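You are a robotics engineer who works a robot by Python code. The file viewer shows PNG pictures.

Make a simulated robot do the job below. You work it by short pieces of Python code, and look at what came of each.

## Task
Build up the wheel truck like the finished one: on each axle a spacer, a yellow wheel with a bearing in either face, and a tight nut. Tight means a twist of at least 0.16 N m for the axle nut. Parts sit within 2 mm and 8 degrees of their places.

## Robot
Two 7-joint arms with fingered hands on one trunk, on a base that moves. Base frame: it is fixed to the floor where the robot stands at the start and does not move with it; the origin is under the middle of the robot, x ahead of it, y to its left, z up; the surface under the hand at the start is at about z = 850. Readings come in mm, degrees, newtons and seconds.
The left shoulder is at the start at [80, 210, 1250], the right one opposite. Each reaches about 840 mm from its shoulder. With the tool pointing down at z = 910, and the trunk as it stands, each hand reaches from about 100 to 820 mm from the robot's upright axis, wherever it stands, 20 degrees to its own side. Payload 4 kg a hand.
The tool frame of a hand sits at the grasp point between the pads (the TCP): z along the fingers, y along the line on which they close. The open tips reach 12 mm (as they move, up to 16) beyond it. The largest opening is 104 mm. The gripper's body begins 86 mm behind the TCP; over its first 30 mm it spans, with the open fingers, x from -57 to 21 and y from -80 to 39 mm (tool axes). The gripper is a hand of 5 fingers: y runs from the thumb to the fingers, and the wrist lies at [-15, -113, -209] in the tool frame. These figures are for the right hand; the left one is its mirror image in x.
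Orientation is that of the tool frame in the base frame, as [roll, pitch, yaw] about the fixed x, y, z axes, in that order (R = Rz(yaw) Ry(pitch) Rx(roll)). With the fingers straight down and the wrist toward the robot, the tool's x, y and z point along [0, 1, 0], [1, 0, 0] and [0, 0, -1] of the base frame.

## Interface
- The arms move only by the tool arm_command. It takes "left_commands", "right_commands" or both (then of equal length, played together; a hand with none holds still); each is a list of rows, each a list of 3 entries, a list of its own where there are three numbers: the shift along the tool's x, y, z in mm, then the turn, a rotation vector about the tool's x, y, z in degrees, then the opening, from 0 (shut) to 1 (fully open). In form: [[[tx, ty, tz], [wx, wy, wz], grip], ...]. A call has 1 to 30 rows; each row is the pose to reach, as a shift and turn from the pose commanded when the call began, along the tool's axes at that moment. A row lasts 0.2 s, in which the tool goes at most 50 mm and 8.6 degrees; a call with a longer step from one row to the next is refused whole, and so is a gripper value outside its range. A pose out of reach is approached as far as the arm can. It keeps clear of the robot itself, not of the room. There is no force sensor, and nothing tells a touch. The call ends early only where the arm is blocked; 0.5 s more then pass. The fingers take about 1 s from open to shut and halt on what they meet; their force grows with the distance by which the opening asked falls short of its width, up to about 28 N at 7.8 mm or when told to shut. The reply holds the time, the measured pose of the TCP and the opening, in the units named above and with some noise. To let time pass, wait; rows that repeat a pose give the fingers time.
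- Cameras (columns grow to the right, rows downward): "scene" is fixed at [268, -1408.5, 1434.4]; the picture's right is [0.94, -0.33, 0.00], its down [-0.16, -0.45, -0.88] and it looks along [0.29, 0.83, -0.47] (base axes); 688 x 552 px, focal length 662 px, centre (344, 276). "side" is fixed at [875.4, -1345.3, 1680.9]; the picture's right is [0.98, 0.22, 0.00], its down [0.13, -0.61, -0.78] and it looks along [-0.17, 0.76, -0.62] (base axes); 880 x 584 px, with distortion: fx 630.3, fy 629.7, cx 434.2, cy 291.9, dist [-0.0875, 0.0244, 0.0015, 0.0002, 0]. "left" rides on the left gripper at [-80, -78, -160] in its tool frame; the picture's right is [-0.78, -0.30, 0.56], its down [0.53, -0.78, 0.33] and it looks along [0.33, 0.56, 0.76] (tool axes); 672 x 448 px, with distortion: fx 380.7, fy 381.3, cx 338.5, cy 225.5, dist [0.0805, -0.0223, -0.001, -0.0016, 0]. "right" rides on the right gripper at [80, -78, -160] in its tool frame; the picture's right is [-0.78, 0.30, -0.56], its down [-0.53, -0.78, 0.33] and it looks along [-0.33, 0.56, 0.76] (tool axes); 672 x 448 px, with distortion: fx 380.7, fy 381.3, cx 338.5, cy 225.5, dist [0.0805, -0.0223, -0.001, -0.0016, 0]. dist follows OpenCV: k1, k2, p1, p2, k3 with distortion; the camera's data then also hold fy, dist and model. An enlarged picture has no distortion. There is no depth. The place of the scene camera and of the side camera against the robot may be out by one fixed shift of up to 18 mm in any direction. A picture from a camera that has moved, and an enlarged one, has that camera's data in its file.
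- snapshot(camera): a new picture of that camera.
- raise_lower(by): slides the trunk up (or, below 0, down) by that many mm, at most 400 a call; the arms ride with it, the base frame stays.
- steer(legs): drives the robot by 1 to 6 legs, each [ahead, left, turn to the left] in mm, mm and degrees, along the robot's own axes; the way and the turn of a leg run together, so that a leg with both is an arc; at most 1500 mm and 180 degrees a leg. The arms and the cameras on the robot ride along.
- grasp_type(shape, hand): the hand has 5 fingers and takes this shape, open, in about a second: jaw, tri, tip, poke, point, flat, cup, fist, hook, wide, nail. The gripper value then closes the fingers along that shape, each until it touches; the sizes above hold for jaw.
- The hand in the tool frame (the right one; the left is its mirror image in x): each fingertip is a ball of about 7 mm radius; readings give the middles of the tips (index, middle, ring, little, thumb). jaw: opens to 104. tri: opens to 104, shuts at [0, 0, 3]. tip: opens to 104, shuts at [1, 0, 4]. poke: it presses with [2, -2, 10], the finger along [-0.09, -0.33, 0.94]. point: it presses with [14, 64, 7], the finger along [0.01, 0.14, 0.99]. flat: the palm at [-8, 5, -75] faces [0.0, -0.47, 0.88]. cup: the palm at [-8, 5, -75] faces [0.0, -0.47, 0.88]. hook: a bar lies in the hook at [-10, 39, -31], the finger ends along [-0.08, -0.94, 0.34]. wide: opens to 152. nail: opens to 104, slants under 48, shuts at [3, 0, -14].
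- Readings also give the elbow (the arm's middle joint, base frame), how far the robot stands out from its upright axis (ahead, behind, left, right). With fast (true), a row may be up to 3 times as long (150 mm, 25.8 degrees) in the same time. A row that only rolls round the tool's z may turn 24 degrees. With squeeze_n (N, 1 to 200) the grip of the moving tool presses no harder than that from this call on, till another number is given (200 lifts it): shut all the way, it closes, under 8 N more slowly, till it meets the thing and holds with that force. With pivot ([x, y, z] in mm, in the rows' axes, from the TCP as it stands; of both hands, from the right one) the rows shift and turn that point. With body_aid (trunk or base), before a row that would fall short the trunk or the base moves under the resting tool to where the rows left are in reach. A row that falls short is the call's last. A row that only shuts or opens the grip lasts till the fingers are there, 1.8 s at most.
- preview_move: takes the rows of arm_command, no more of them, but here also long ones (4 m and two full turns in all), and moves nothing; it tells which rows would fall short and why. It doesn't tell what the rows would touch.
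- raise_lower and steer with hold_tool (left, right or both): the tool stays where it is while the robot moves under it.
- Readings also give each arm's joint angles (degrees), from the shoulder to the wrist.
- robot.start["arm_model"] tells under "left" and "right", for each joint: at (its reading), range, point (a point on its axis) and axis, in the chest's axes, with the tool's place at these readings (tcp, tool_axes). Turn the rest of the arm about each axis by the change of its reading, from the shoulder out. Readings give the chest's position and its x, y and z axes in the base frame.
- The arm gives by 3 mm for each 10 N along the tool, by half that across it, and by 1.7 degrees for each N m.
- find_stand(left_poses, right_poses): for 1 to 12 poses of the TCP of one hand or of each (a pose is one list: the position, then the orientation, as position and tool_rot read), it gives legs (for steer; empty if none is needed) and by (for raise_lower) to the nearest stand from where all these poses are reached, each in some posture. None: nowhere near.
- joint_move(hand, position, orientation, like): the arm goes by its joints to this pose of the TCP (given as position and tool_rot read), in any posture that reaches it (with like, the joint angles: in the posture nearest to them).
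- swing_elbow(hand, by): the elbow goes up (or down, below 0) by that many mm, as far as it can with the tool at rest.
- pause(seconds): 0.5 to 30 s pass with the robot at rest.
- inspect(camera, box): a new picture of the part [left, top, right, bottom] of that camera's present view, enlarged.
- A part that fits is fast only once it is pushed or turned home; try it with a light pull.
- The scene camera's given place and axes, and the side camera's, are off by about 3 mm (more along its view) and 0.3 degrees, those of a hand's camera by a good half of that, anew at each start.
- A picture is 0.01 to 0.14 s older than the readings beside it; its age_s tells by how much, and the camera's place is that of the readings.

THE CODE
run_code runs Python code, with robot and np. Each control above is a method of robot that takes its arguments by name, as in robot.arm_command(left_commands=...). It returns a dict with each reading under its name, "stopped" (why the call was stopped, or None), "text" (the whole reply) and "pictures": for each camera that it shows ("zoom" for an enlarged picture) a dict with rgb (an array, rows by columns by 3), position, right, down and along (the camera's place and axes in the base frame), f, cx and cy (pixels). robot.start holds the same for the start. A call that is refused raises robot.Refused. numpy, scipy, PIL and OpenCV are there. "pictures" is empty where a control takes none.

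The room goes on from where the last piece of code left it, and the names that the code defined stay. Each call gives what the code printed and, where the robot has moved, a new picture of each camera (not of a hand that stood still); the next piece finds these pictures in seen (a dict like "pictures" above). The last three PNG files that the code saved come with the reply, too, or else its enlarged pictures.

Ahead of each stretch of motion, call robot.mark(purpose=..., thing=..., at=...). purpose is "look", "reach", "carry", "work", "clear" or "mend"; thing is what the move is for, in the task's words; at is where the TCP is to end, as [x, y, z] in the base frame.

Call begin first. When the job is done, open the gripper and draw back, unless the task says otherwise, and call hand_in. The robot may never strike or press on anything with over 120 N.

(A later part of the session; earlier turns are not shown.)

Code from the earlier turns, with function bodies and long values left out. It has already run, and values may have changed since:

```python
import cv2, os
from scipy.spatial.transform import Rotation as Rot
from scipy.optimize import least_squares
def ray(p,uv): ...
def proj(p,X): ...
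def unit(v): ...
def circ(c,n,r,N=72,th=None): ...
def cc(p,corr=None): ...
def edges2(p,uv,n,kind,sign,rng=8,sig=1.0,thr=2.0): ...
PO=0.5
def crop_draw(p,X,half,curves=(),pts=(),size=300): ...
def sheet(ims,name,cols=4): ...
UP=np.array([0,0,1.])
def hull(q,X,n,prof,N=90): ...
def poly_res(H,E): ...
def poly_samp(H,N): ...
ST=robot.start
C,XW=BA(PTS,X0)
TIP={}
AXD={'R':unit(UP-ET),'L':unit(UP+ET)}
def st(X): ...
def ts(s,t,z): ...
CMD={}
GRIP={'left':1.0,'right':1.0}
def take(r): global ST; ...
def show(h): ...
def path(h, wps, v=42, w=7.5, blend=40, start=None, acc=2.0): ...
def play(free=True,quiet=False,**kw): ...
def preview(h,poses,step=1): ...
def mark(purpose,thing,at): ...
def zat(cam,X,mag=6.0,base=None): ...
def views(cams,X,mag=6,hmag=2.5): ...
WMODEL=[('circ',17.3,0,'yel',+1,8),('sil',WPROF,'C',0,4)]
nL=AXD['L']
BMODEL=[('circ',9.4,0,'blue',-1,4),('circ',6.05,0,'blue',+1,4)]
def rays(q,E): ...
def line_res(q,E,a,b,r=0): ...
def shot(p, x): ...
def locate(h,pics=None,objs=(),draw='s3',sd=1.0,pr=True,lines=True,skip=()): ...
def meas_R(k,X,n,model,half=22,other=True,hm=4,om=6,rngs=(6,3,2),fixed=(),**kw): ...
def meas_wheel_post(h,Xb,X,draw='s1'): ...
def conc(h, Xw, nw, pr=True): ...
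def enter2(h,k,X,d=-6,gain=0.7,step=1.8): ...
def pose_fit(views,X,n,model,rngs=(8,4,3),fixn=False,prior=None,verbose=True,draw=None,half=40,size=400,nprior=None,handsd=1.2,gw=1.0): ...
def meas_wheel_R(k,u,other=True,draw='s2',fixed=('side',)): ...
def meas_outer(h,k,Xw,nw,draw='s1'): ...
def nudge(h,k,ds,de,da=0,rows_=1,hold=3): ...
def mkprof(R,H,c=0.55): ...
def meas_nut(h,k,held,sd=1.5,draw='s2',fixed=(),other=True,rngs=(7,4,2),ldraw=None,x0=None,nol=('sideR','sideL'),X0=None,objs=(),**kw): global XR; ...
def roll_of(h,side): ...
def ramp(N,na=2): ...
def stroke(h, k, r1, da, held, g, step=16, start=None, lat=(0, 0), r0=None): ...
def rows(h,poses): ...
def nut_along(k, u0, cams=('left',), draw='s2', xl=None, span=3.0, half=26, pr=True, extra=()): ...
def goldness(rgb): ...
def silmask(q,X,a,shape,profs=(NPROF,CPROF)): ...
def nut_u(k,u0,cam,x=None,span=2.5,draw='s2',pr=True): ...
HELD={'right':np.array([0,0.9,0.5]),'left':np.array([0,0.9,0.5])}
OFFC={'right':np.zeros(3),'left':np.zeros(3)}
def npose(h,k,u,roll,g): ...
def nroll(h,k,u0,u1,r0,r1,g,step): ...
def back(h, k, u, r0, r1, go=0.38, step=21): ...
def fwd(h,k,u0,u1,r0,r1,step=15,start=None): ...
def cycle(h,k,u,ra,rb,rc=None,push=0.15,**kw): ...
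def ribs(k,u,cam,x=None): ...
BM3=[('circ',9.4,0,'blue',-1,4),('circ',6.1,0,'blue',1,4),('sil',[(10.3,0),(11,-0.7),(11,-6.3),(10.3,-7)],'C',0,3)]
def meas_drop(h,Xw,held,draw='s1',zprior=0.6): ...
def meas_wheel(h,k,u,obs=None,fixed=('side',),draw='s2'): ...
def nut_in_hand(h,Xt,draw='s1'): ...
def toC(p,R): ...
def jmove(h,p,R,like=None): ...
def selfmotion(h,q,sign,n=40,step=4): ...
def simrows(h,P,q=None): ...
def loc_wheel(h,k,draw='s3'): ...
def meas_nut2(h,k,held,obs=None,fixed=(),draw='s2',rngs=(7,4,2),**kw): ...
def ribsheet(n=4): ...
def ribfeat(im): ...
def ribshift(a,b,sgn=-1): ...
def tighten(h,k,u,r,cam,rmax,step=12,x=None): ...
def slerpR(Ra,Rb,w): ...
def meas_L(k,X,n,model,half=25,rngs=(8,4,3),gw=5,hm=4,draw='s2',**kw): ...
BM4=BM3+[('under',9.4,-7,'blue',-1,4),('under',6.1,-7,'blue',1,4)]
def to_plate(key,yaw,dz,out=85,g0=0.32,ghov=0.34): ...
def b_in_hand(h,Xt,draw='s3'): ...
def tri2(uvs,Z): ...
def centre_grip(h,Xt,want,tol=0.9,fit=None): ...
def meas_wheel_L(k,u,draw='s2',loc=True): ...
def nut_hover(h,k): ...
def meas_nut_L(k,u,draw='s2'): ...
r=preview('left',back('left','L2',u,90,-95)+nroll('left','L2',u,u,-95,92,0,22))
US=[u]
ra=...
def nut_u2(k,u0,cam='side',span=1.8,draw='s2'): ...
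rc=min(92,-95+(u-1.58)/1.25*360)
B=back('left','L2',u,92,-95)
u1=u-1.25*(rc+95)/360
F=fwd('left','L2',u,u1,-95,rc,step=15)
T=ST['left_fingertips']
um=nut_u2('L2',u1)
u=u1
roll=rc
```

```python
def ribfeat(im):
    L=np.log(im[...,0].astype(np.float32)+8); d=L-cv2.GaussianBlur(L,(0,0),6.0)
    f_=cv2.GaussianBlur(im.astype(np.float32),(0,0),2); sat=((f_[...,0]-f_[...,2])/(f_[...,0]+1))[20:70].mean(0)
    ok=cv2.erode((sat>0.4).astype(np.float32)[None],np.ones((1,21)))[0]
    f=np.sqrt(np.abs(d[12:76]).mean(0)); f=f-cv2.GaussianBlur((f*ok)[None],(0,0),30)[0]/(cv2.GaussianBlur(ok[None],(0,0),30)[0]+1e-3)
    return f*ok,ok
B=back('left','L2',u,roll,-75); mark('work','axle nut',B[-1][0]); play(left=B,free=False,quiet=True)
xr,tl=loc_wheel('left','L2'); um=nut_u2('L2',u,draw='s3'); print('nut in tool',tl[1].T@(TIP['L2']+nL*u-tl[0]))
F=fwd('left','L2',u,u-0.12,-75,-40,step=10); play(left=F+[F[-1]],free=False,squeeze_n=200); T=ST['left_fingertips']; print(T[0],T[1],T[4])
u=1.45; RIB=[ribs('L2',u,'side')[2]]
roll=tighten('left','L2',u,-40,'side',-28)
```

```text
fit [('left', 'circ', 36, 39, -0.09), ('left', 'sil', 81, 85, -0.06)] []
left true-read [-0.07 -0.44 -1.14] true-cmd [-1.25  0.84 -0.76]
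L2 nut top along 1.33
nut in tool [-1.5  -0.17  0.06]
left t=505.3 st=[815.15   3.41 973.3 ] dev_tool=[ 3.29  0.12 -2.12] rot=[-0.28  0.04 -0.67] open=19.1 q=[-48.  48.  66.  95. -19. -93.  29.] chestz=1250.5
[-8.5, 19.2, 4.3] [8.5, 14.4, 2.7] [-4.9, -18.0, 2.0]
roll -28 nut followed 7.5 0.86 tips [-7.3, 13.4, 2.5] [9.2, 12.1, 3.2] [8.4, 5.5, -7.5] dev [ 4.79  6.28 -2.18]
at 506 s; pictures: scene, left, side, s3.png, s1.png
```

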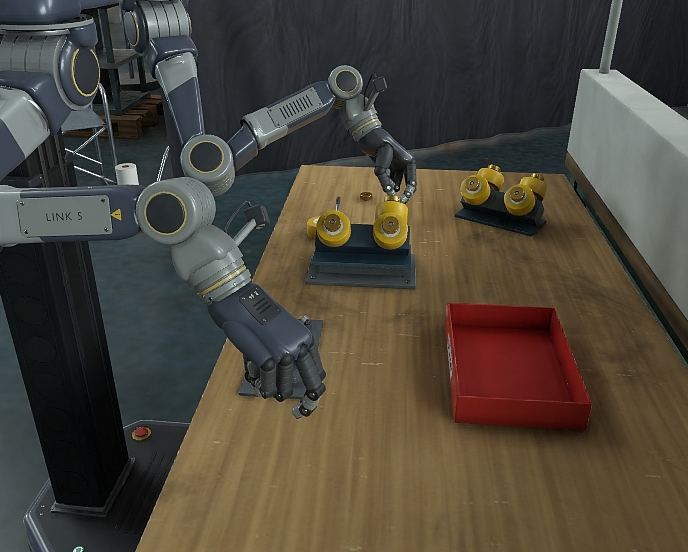

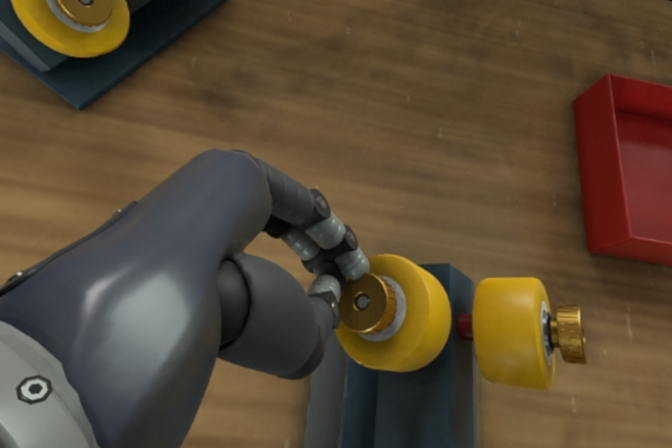

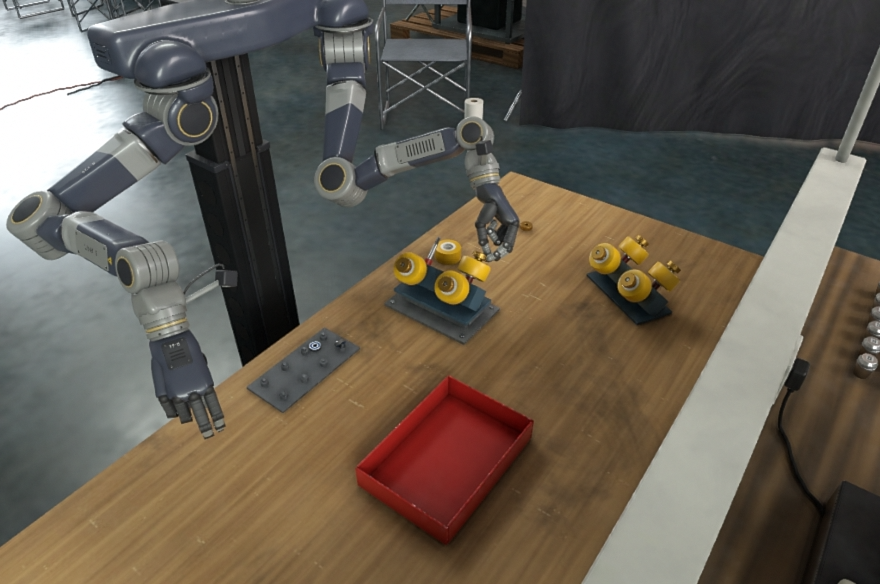

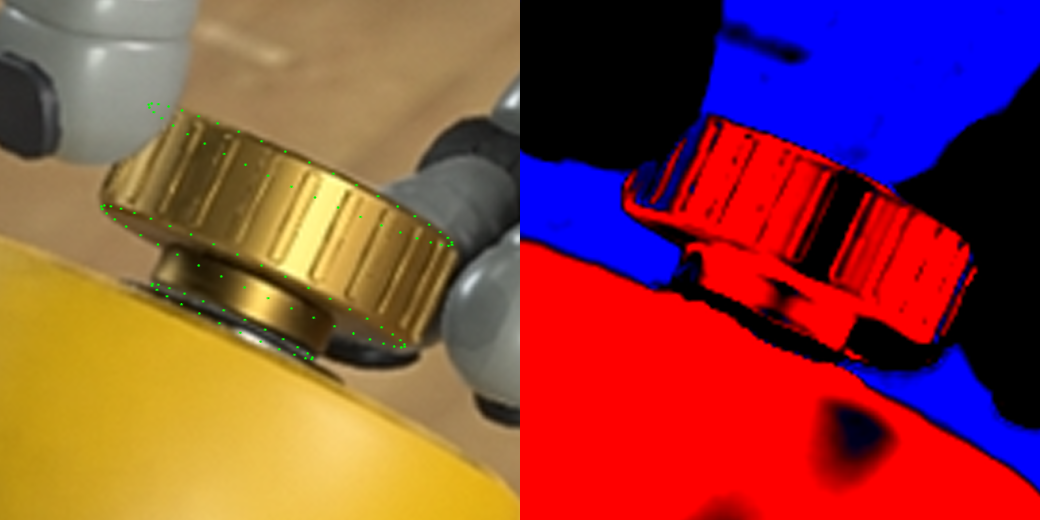

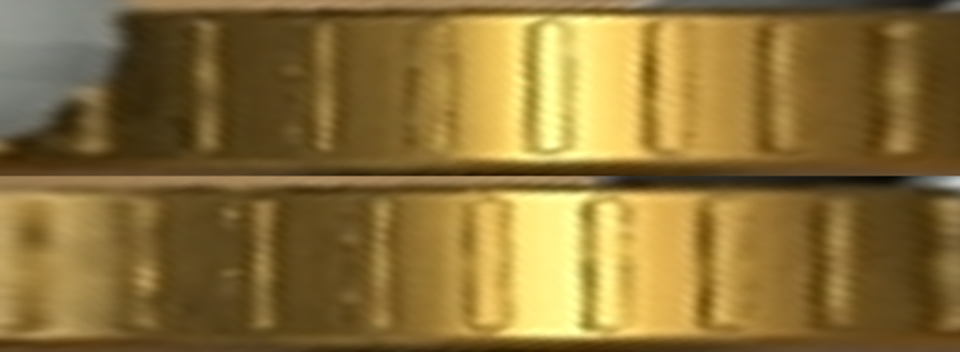

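```python
p,R=CMD['left']; HELD['left']=np.array([1.6,0.6,0.0])
B=back('left','L2',u,roll,-55,step=10); mark('work','axle nut',B[-1][0]); play(left=B+[B[-1]],free=False)
xr,tl=loc_wheel('left','L2'); print('nut in tool',tl[1].T@(TIP['L2']+nL*u-tl[0]))
RIB.append(ribs('L2',u,'side')[2]); print('while opening',ribshift(RIB[-2],RIB[-1]))
```

```text
left t=509.2 st=[817.29  -0.12 975.5 ] dev_tool=[ 0.84 -1.15 -1.2 ] rot=[-0.09 -0.15 -0.07] open=42.1 q=[-47.  54.  65.  90. -30. -97.  41.] chestz=1251.0
fit [('left', 'circ', 31, 39, -0.09), ('left', 'sil', 74, 82, -0.06)] []
left true-read [-0.01  0.29 -0.63] true-cmd [-0.78  0.27 -1.15]
nut in tool [ 0.39  0.22 -0.62]
while opening (np.float64(0.0), np.float32(0.9817859))
at 509 s; pictures: scene, left, side, s3.png
```

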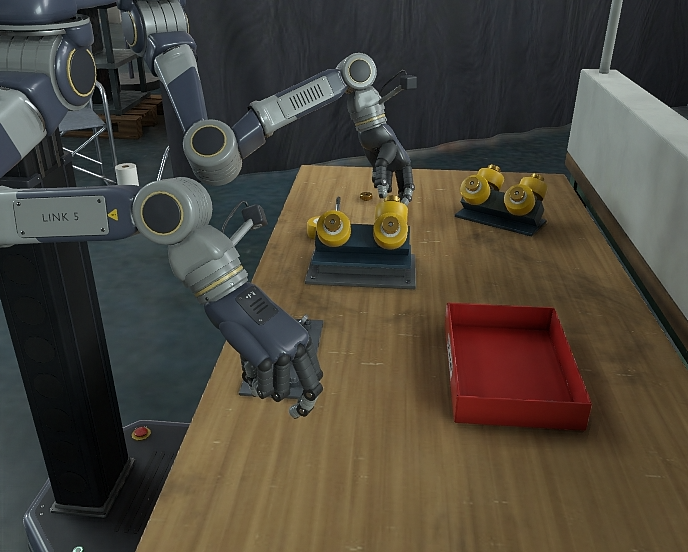

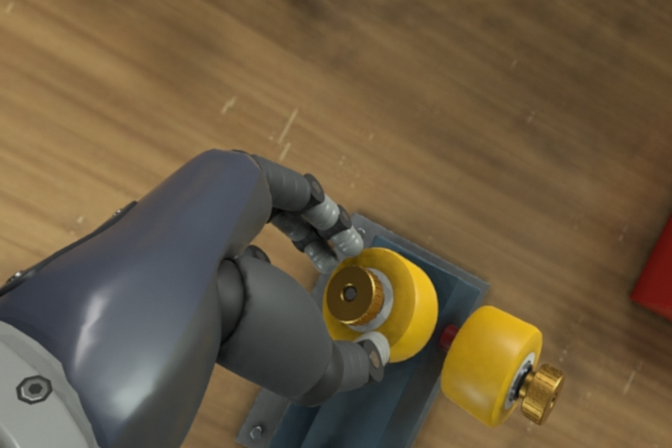

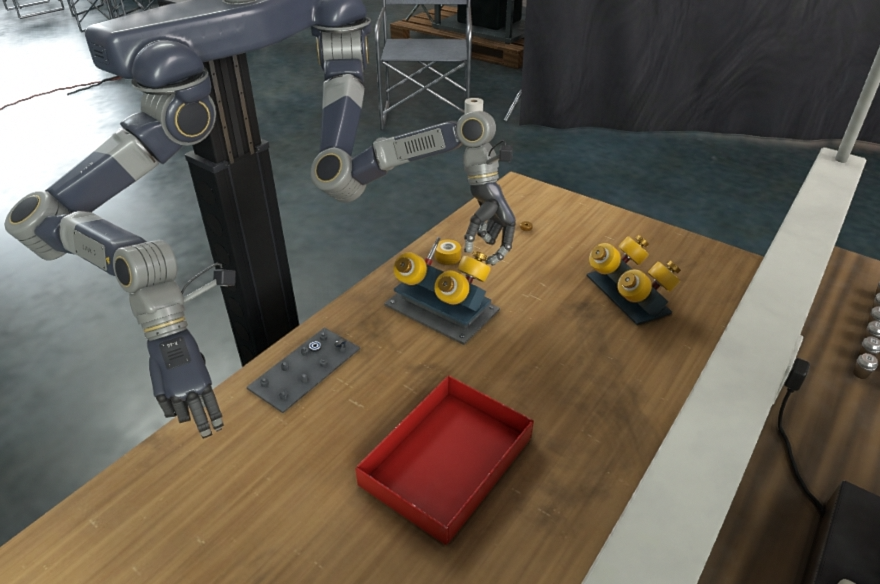

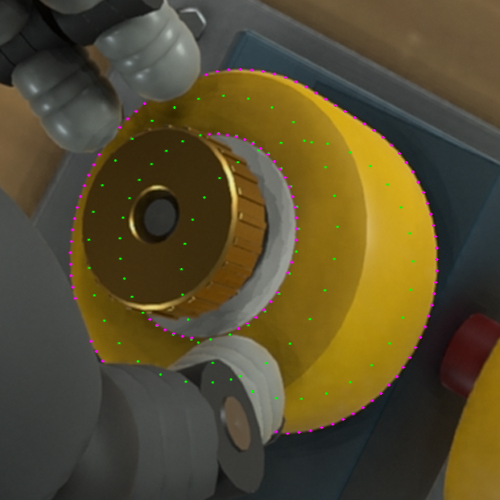

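```python
F=fwd('left','L2',u,u,-55,-42,step=6); play(left=F,free=False,squeeze_n=200); T=ST['left_fingertips']; print(T[0],T[1],T[4])
RIB.append(ribs('L2',u,'side')[2]); s,c=ribshift(RIB[-2],RIB[-1]); print('followed',s,c)
roll=tighten('left','L2',u,-42,'side',10,step=10)
```

```text
left t=512.3 st=[816.75  -0.15 975.9 ] dev_tool=[ 0.62 -1.53 -1.46] rot=[-0.23  0.13 -0.35] open=19.5 q=[-48.  49.  66.  94. -21. -94.  30.] chestz=1250.9
[-8.7, 16.9, 4.4] [11.0, 17.6, 4.4] [-2.2, -17.2, 1.8]
followed 0.0 0.9695892
roll -32 nut followed 0.0 0.98 tips [-9.0, 18.1, 4.0] [10.9, 16.6, 3.1] [-3.0, -16.6, 2.1] dev [ 0.33 -0.66 -0.75]
at 513 s; pictures: scene, left, side, s1.png
```

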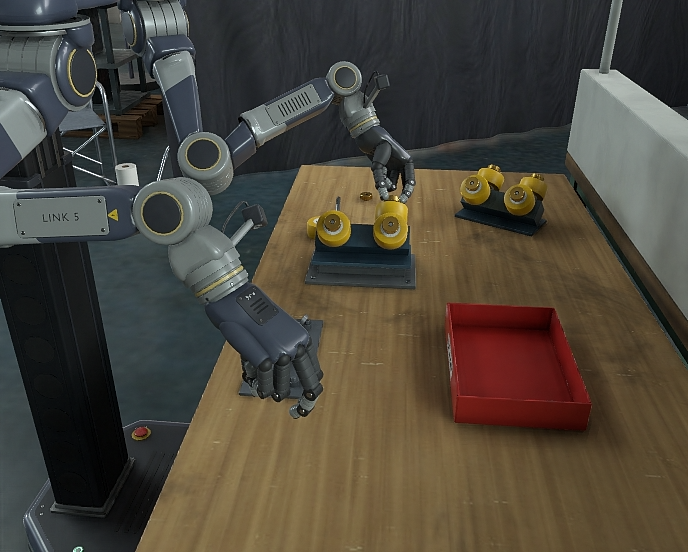

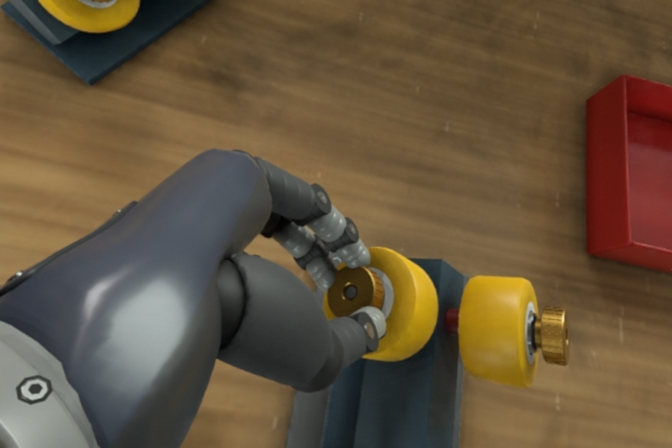

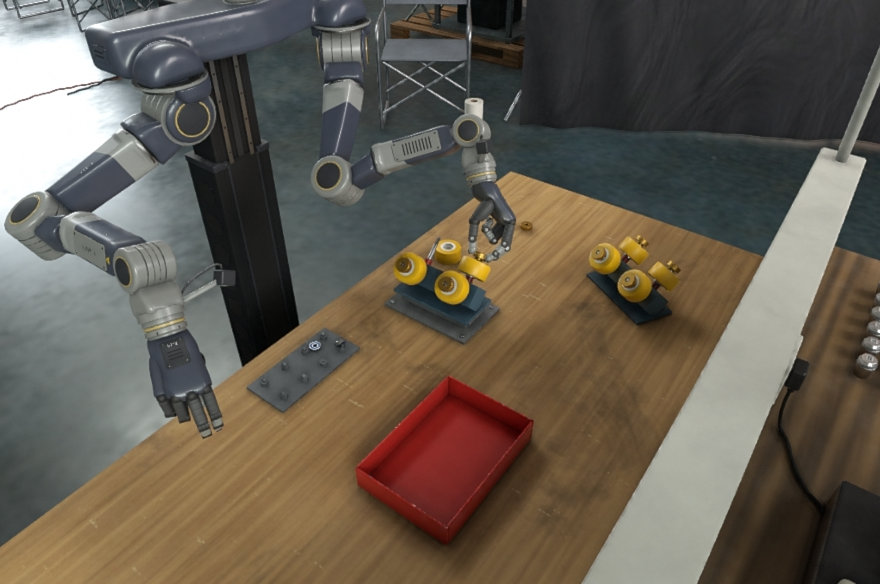

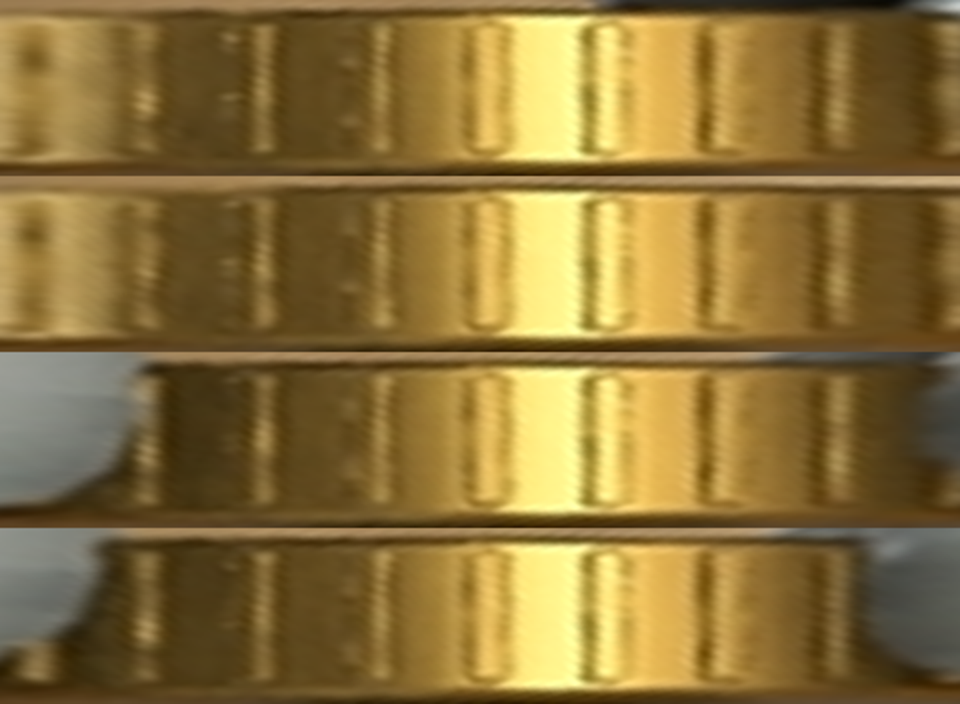

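```python
def springback(h,A,B):
    # rotation of the hand between two of its own pictures, from the table's grain
    ga,gb=[cv2.createCLAHE(3.0,(6,6)).apply(cv2.cvtColor(p['rgb'],cv2.COLOR_RGB2GRAY)) for p in(A,B)]
    f=A['rgb'].astype(float); r,g,b=f[...,0],f[...,1],f[...,2]; sat=(r-b)/(r+1); gr=g/(r+1)
    m=cv2.erode(((sat>0.25)&(sat<0.62)&(gr>0.68)&(gr<0.9)).astype(np.uint8),np.ones((25,25)))
    p0=cv2.goodFeaturesToTrack(ga,400,0.005,7,mask=m); p1,s_,_=cv2.calcOpticalFlowPyrLK(ga,gb,p0,None,winSize=(31,31),maxLevel=2)
    p0=p0[s_[:,0]==1,0]+PO; p1=p1[s_[:,0]==1,0]+PO; q=cc(A); W=[]
    for uv in p0: o,d=ray(q,uv); W.append(o+d*(849.6-o[2])/d[2])
    W=np.array(W); qa=dict(q); R=CMD[h][1]; C=CMD[h][0]
    def f_(x):
        Rr=Rot.from_rotvec(R@np.radians(x[3:])).as_matrix(); Wp=(W-C-R@x[:3])@Rr+C
        return (proj(qa,Wp)-p1).ravel()
    s=least_squares(f_,np.zeros(6),loss='cauchy',f_scale=0.2); sd=np.sqrt(np.diag(np.linalg.inv(s.jac.T@s.jac)))*0.2
    print('shift',s.x[:3],'turn',s.x[3:],'sd',sd[3:],len(W)); return s.x
A=take(robot.snapshot(camera='left'))['pictures']['left']; show('left')
p,R=CMD['left']; mark('clear','axle nut',p+nL*60); play(left=[(p,R,0.38)],free=False)
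Bp=take(robot.snapshot(camera='left'))['pictures']['left']
x=springback('left',A,Bp); print('twist N m',x[5]/1.7)
RIB.append(ribs('L2',u,'side')[2]); print(ribshift(RIB[-2],RIB[-1])); nut_u2('L2',1.3)
```

```text
left t=513.2 st=[817.28  -0.35 975.1 ] dev_tool=[ 0.33 -0.65 -0.75] rot=[-0.09  0.13 -0.48] open=19.3 q=[-48.  47.  68.  96. -13. -91.  21.] chestz=1250.7
left t=515.3 st=[817.56  -0.22 975.4 ] dev_tool=[ 0.08 -0.49 -1.05] rot=[-0.29  0.15 -0.03] open=39.8 q=[-48.  47.  68.  96. -13. -91.  21.] chestz=1250.7
shift [-0.2  -0.61 -0.44] turn [-0.14  0.06  0.76] sd [0.02 0.01 0.01] 400
twist N m 0.44604854775407643
(np.float64(0.0), np.float32(0.97953254))
L2 nut top along 1.25
at 515 s; pictures: scene, left, side, s2.png
```

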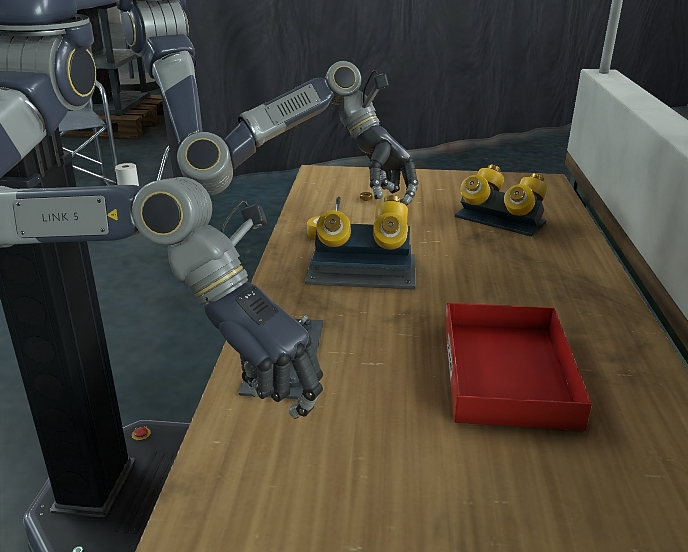

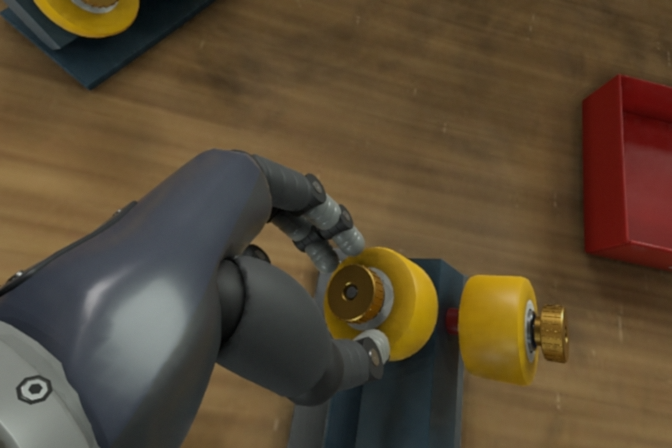

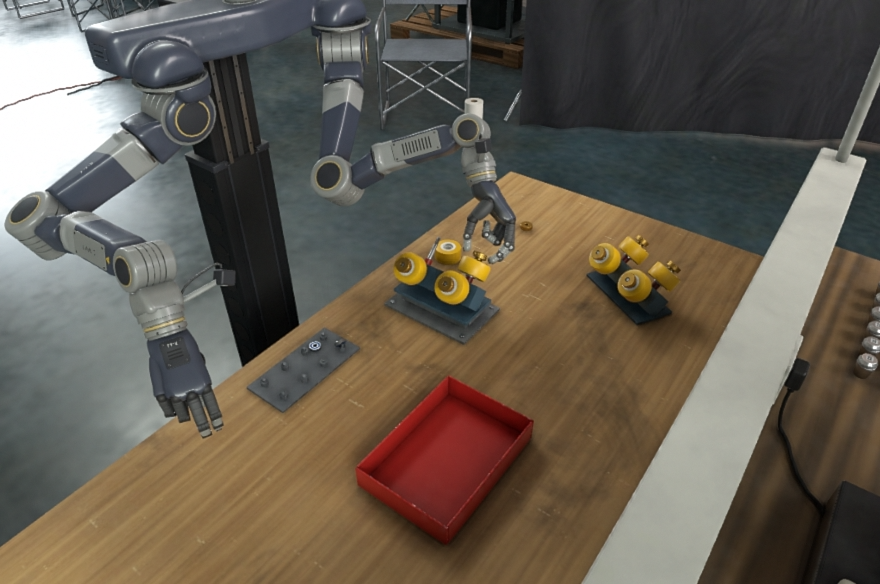

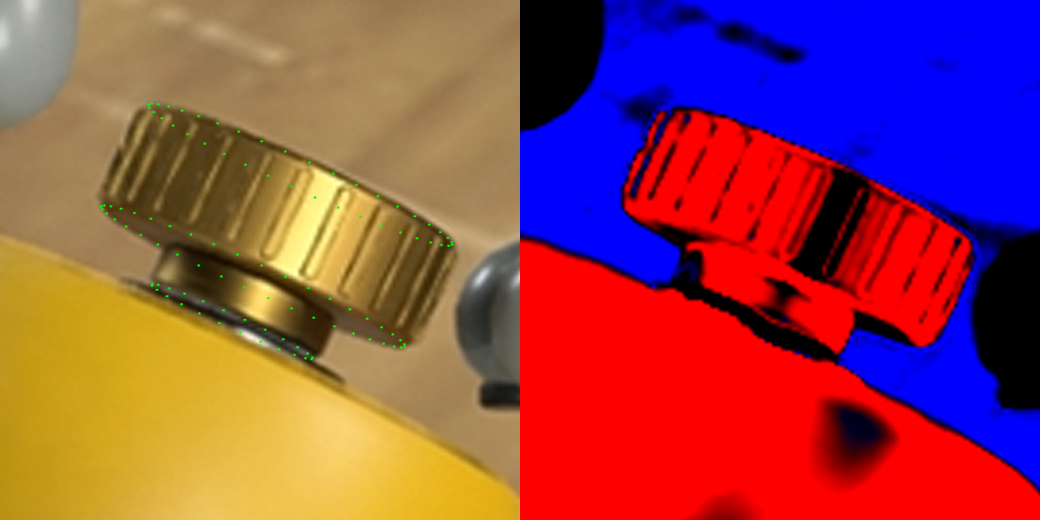

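```python
X=ts(683,-272,866); V=views(['side','scene'],X)
best=None
for az in (150,165,180,195):
    for tilt in (45,55):
        n=unit(ts(np.cos(np.radians(az))*np.sin(np.radians(tilt)),np.sin(np.radians(az))*np.sin(np.radians(tilt)),np.cos(np.radians(tilt))))
        C=ts(693.1,-274.2,855.6+11*np.sin(np.radians(tilt))+3.5*np.cos(np.radians(tilt)))+unit(n*[1,1,0])*9.5
        Xf,nf=pose_fit(V,C+n*3.5,n,BM4,rngs=(10,6,3),gw=6,verbose=False)
        sc=0
        for p in V:
            q=cc(p); s=q['f']/((Xf-q['position'])@q['along']); uv,nn=poly_samp(hull(q,Xf,nf,BM3[2][1]),100); E,_=edges2(p,uv,nn,'C',0,2.5,1.0,3); sc+=(np.abs(poly_res(hull(q,Xf,nf,BM3[2][1],60),E)/s)<0.25).sum()
        print(az,tilt,sc,st(Xf-nf*3.5),st(nf))
        if best is None or sc>best[0]: best=(sc,Xf,nf)
XL1,nL1=pose_fit(V,best[1],best[2],BM4,rngs=(4,3),gw=6,draw='s1',half=22,size=600); print(st(XL1-nL1*3.5),st(nL1),np.degrees(np.arccos(nL1[2])))
```

```text
150 45 105 [ 685.62 -272.02  865.94] [-0.83  0.21  0.51]
150 55 114 [ 685.83 -272.19  866.26] [-0.83  0.21  0.52]
165 45 61 [ 684.7  -275.15  868.4 ] [-0.73  0.12  0.68]
165 55 80 [ 688.55 -273.19  870.29] [-0.78  0.22  0.59]
180 45 56 [ 682.29 -274.49  865.46] [-0.74  0.09  0.66]
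180 55 66 [ 683.39 -273.98  866.74] [-0.74  0.1   0.67]
195 45 39 [ 684.25 -279.93  867.57] [-0.73 -0.01  0.69]
195 55 59 [ 681.79 -272.52  864.52] [-0.72  0.07  0.69]
fit [('side', 'sil', 60, 79, -0.02), ('side', 'under', 48, 48, -0.05), ('side', 'under', 21, 31, -0.11), ('scene', 'sil', 46, 72, -0.08)] []
[ 685.69 -272.08  866.04] [-0.83  0.21  0.52] 58.98651436057559
at 515 s; pictures: s1.png
```

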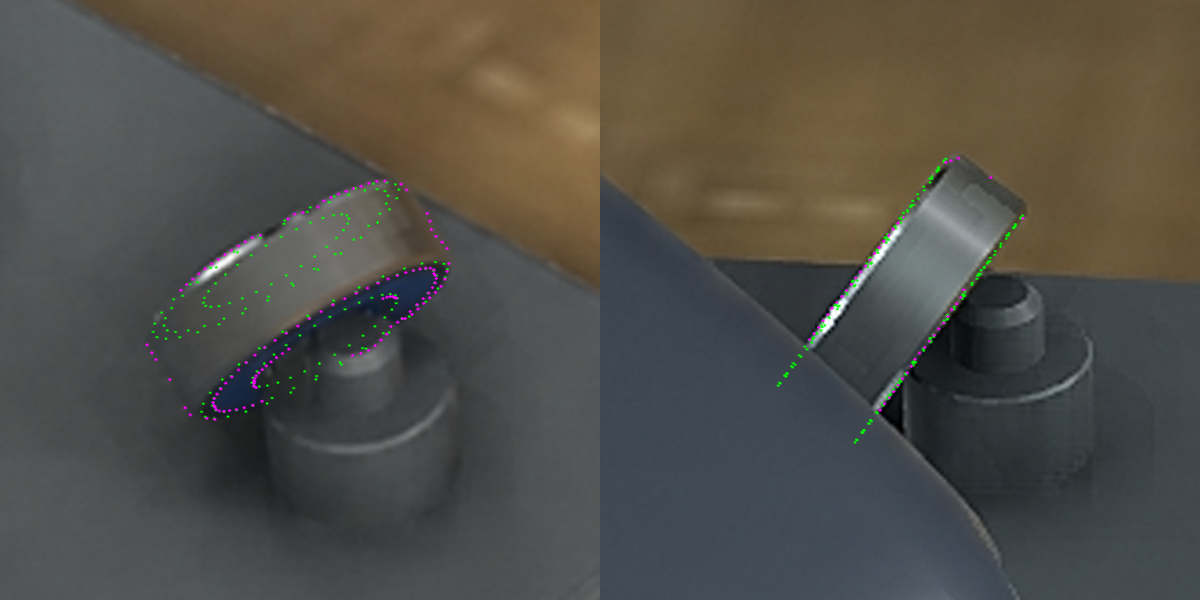

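```python
P,gB,RB=to_plate('b2',-15,5.3,out=55,g0=0.38,ghov=0.30)
P=path('left',[(CMD['left'][0]+nL*55,CMD['left'][1],0.38),(ts(800,20,1060),slerpR(CMD['left'][1],RB,0.25),0.32),(ts(660,-255,1030),RB,0.30),(gB+[0,0,70],RB,0.30),(gB+[0,0,14],RB,0.29)],blend=[18,40,60,25])
for p_,R_,g in P[::2]: print(np.round(st(p_)),end=' ')
r=preview('left',P+[(gB,RB,0.3)])
if 'every row' in r['text']:
    mark('reach','bearing',P[-1][0]); play(left=P+[P[-1]],free=False)
    H=b_in_hand('left',XW['b2']); print('true-cmd',st(XW['b2']-RB@H[0]-CMD['left'][0]))
```

```text
[818.   7. 982.] [ 810.   30. 1034.] [ 783.  -14. 1056.] [ 745.  -89. 1048.] [ 707. -164. 1040.] [ 670. -238. 1026.] [ 652. -289.  964.] [ 649. -303.  892.] every row is in reach
left fingertips at the last pose, as now bent (base frame): [[483.0, -565.0, 865.0], [494.0, -551.0, 865.0], [478.0, -517.0, 924.0], [484.0, -508.0, 931.0], [446.0, -524.0, 865.0]]
left t=519.1 st=[ 645.75 -300.1   879.5 ] dev_tool=[ 1.73 -3.44  2.4 ] rot=[-0.   -0.1  -0.22] open=30.1 q=[-80.  36.  26.  72. -39. -75.  41.] chestz=1251.4
fit [('left', 'circ', 60, 60, -0.09), ('left', 'circ', 60, 60, -0.02), ('left', 'sil', 74, 89, -0.09)] []
(array([-1.55,  3.72, 16.61]), array([-0., -0., -1.]))
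true-cmd [-2.42  2.25 -2.69]
at 519 s; pictures: scene, left, side, s3.png
```

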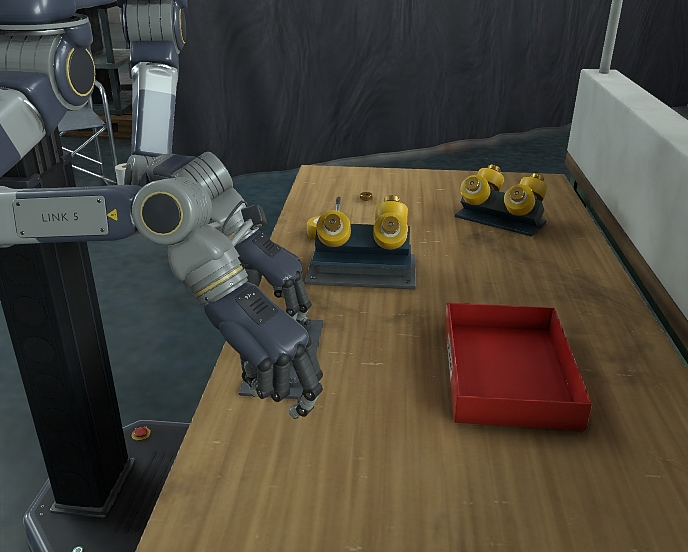

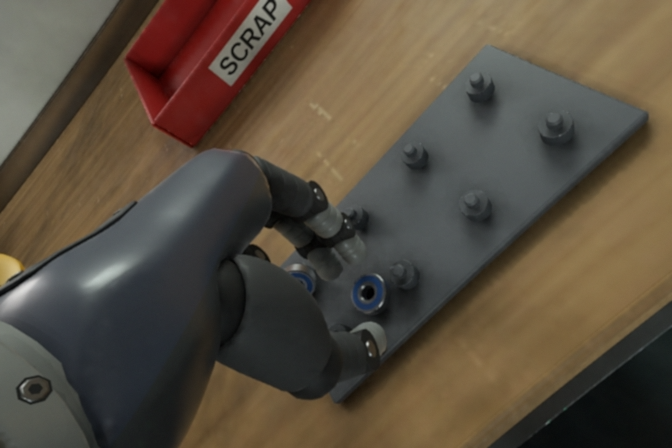

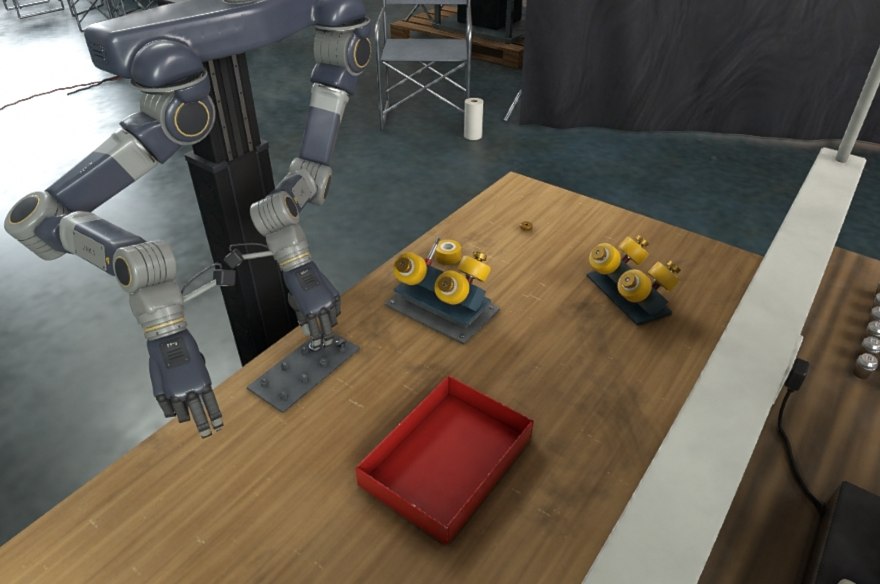

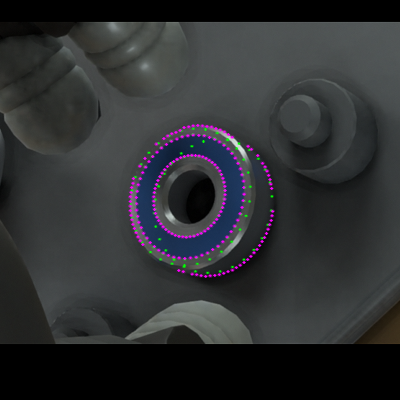

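```python
print(BM3,BM4,BMODEL)
print(ST['left_fingertips'],ST['left_opening'])
from PIL import Image
p=take(robot.snapshot(camera='left'))
Image.fromarray(p['pictures']['left']['rgb']).resize((1008,672)).save('s1.png')
H=b_in_hand('left',XW['b2'])
```

```text
[('circ', 9.4, 0, 'blue', -1, 4), ('circ', 6.1, 0, 'blue', 1, 4), ('sil', [(10.3, 0), (11, -0.7), (11, -6.3), (10.3, -7)], 'C', 0, 3)] [('circ', 9.4, 0, 'blue', -1, 4), ('circ', 6.1, 0, 'blue', 1, 4), ('sil', [(10.3, 0), (11, -0.7), (11, -6.3), (10.3, -7)], 'C', 0, 3), ('under', 9.4, -7, 'blue', -1, 4), ('under', 6.1, -7, 'blue', 1, 4)] [('circ', 9.4, 0, 'blue', -1, 4), ('circ', 6.05, 0, 'blue', 1, 4)]
[[-8.2, 21.6, 4.3], [8.7, 21.9, 4.0], [24.8, -6.4, -54.9], [35.4, -8.4, -61.9], [-0.3, -22.9, 3.1]] 30.1
fit [('left', 'circ', 60, 60, -0.09), ('left', 'circ', 60, 60, -0.02), ('left', 'sil', 77, 90, -0.09)] []
(array([-1.55,  3.72, 16.6 ]), array([-0., -0., -1.]))
at 519 s; pictures: s1.png, s3.png
```

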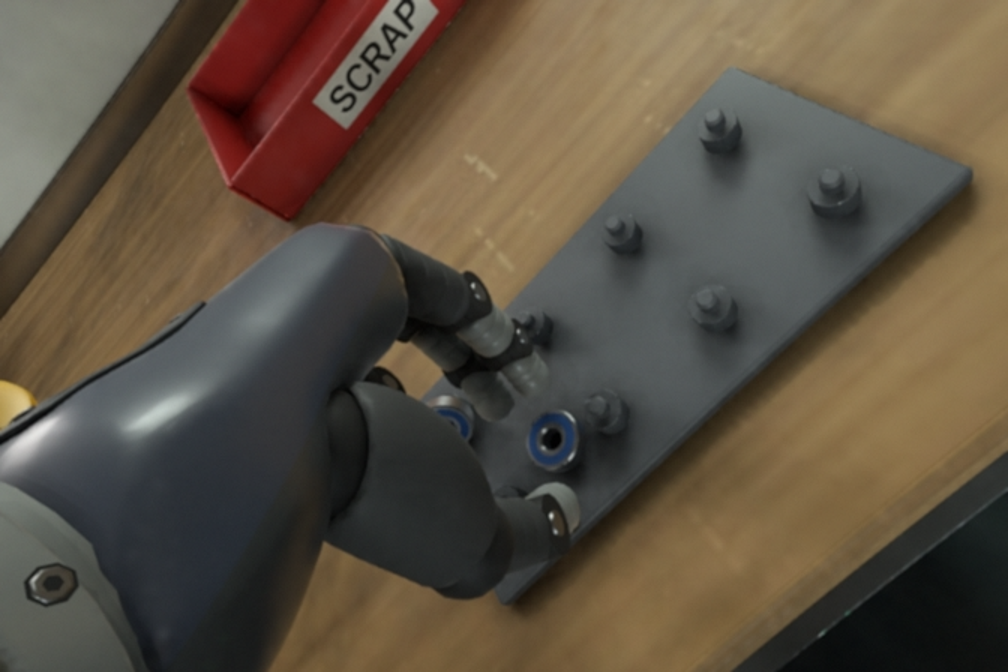

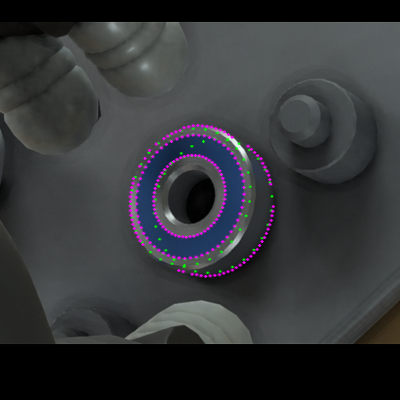

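```python
p,R=CMD['left']; p1=p+R@(0.4*np.array([-1.55,2.9,-2.7])+[0,0,12.5])
mark('reach','bearing',p1)
play(left=path('left',[(p1,R,0.29)],v=5,acc=1)+[(p1,R,0.29)],free=False)
H=b_in_hand('left',XW['b2']); print(ST['left_fingertips'])
```

```text
left t=520.2 st=[ 647.93 -301.53  869.5 ] dev_tool=[ 1.52 -2.12  0.98] rot=[-0.   -0.1  -0.22] open=30.1 q=[-79.  36.  26.  70. -39. -74.  42.] chestz=1251.4
fit [('left', 'circ', 60, 60, -0.09), ('left', 'circ', 60, 60, -0.02), ('left', 'sil', 92, 98, -0.07)] []
(array([-0.51,  1.32,  6.72]), array([-0.01, -0.  , -1.  ]))
[[-8.2, 21.6, 4.3], [8.7, 21.9, 4.0], [24.8, -6.4, -54.9], [35.4, -8.4, -61.9], [-0.3, -22.9, 3.1]]
at 520 s; pictures: scene, left, side, s3.png
```

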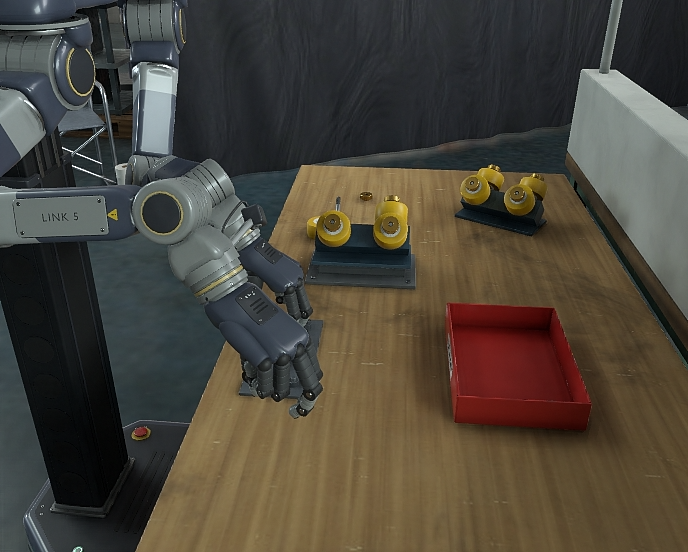

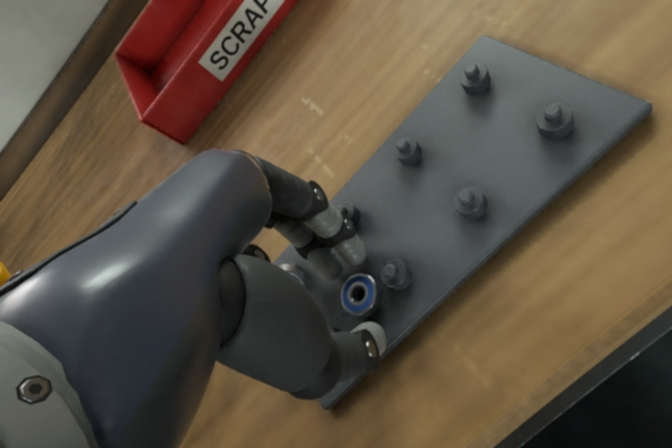

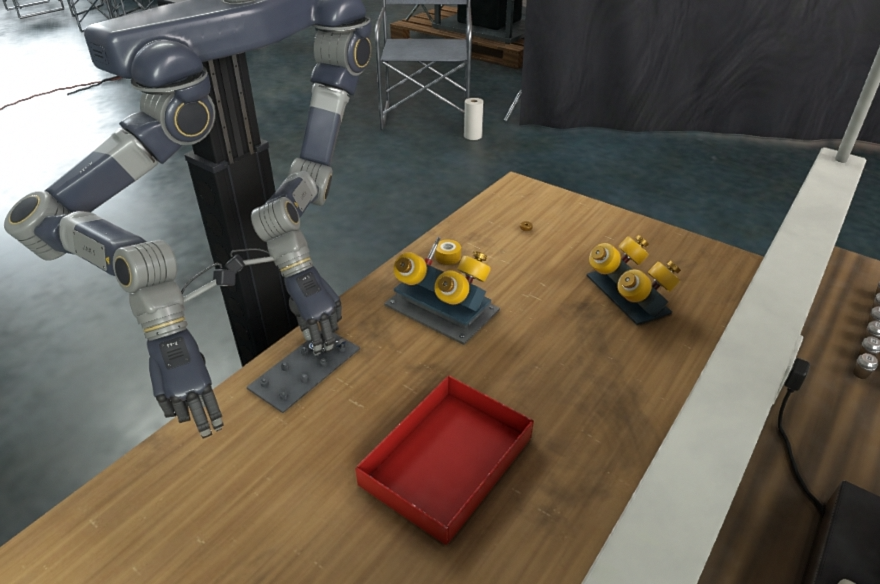

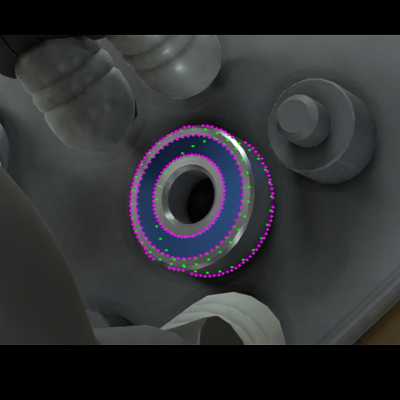

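```python
p,R=CMD['left']; p1=p+R@np.array([-0.4,0.6,2.0])
mark('reach','bearing',p1)
play(left=[(p1,R,0.29)]*3,free=False)
H=b_in_hand('left',XW['b2']); print(ST['left_fingertips'])
if 4.2<H[0][2]<5.6 and abs(H[0][0])<1.2:
    play(left=[(p1,R,0.0)],free=False,squeeze_n=7)
    H=b_in_hand('left',XW['b2'],'s2'); print(ST['left_fingertips'])
```

```text
left t=520.8 st=[ 649.08 -304.09  869.6 ] dev_tool=[-0.26 -0.96 -1.11] rot=[-0.   -0.1  -0.22] open=30.1 q=[-79.  36.  26.  69. -39. -73.  42.] chestz=1251.4
fit [('left', 'circ', 60, 60, -0.09), ('left', 'circ', 60, 60, -0.02), ('left', 'sil', 90, 99, -0.07)] []
(array([0.57, 0.49, 5.45]), array([-0.01, -0.  , -1.  ]))
[[-8.2, 21.6, 4.3], [8.7, 21.9, 4.0], [24.8, -6.4, -54.9], [35.4, -8.4, -61.9], [-0.3, -22.9, 3.1]]
left t=522.3 st=[ 648.16 -301.54  871.1 ] dev_tool=[ 1.96 -2.51 -2.62] rot=[-0.   -0.2  -0.22] open=13.5 q=[-79.  36.  26.  69. -39. -74.  42.] chestz=1251.4
fit [('left', 'circ', 24, 24, -0.08), ('left', 'circ', 42, 42, -0.04), ('left', 'sil', 48, 59, -0.08)] []
(array([ 1.84, -1.2 ,  7.9 ]), array([-0.02,  0.01, -1.  ]))
[[-9.1, 7.7, 2.8], [7.7, 12.2, 3.8], [25.5, -7.4, -60.5], [36.3, -7.5, -66.0], [-0.1, -14.1, 2.3]]
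at 522 s; pictures: scene, left, side, s3.png, s2.png
```

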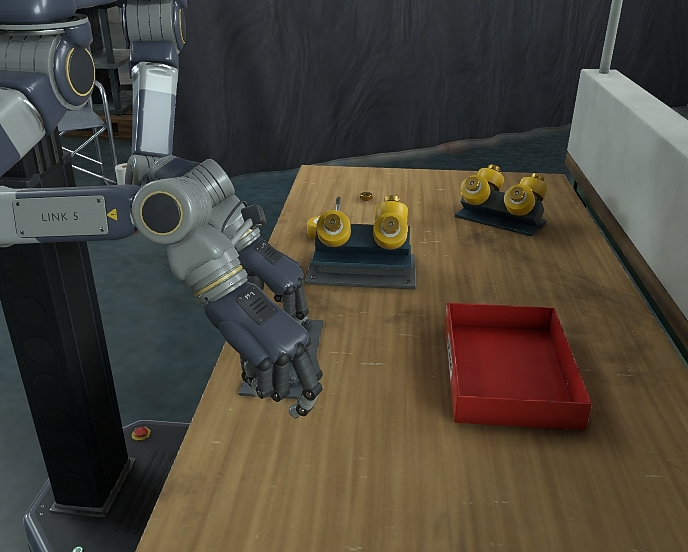

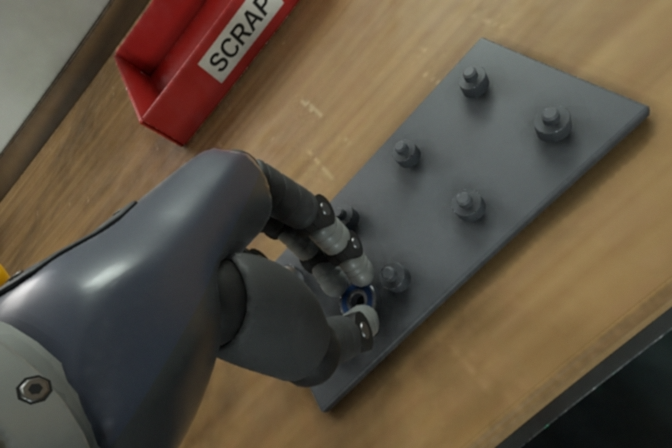

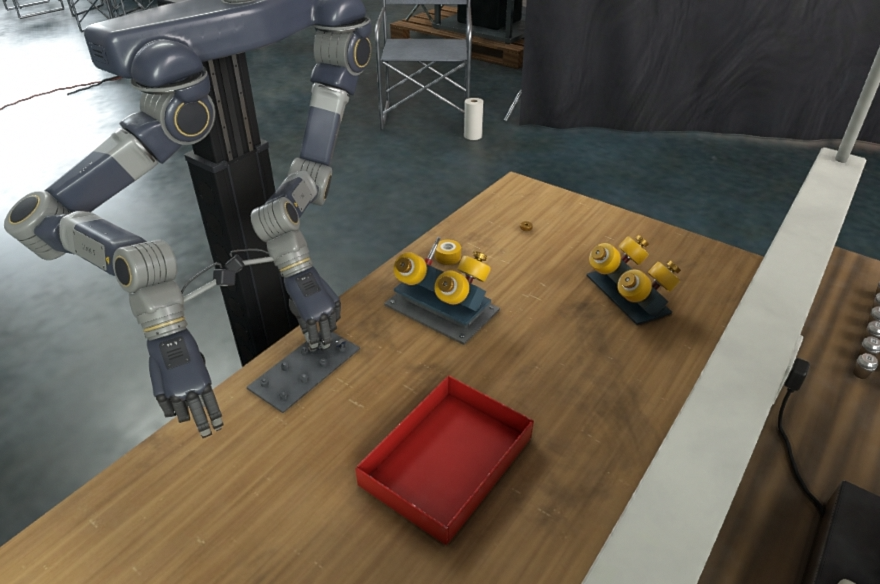

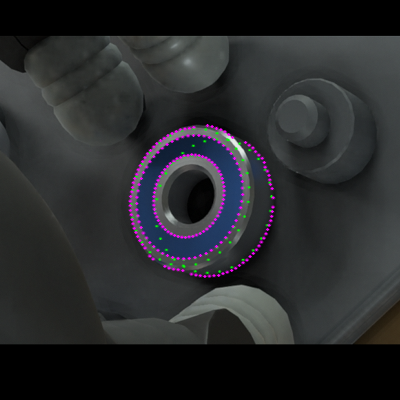

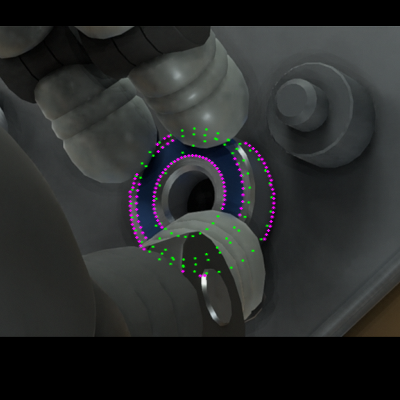

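```python
p,R=CMD['left']; p1=p+UP*30
mark('mend','bearing',p1)
play(left=[(p+UP*4,R,0.2),(p+UP*10,R,0.29),(p+UP*20,R,0.35),(p+UP*27,R,0.4),(p1,R,0.45)],free=False)
r=take(robot.grasp_type(shape='nail',hand='left')); print(r['text'][:1500]); GRIP['left']=1.0
print(ST['left_fingertips'],ST['left_opening'])
H=b_in_hand('left',XW['b2'])
```

```text
left t=523.8 st=[ 648.25 -303.69  900.2 ] dev_tool=[-0.11 -1.87 -1.71] rot=[0.1  0.   0.28] open=45.2 q=[-79.  38.  25.  72. -39. -78.  38.] chestz=1251.4
clock: 524.7
left_position: [466.5, -543.1, 900.1]
left_tool_rot: [180.0, 0.0, 50.5]
left_opening: 95.7
left_shape: nail
left_fingertips: [[-0.8, 54.7, 3.1], [9.2, -2.8, -43.4], [25.0, -6.8, -54.9], [36.5, -7.8, -62.0], [-0.5, -59.0, 1.7]]
left_joint angles: [-79.0, 38.0, 25.4, 72.2, -39.1, -77.5, 38.6]
left_elbow: [325.7, -183.8, 1002.4]
right_position: [406.5, -808.9, 951.7]
right_tool_rot: [-179.8, 0.0, 41.0]
right_opening: 42.2
right_shape: tri
right_fingertips: [[8.5, 28.1, 4.8], [-8.9, 28.2, 3.3], [-25.7, -7.5, -56.2], [-36.8, -8.5, -60.6], [-0.4, -28.0, 3.2]]
right_joint angles: [96.2, 66.0, -88.2, 98.2, 49.8, -61.7, 28.0]
right_elbow: [43.4, -620.5, 1126.8]
trunk travel left (down, up): [-626.0, 214.0]
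robot x, y, heading: [217.0, -173.1, -25.2]
stands out: [497.0, 270.0, 290.0, 560.0]
chest position: [218.0, -178.5, 1251.4]
chest axes: [[0.906, -0.4232, -0.0015], [0.4232, 0.906, 0.0022], [0.0004, -0.0026, 1.0]]
[[-0.8, 54.7, 3.1], [9.2, -2.8, -43.4], [25.0, -6.8, -54.9], [36.5, -7.8, -62.0], [-0.5, -59.0, 1.7]] 95.7
fit [('left', 'circ', 60, 60, -0.07), ('left', 'circ', 60, 60, -0.02), ('left', 'sil', 85, 97, -0.09)] []
(array([ 2.59, -2.52, 35.95]), array([-0.01, -0.  , -1.  ]))
at 526 s; pictures: scene, left, side, s3.png
```

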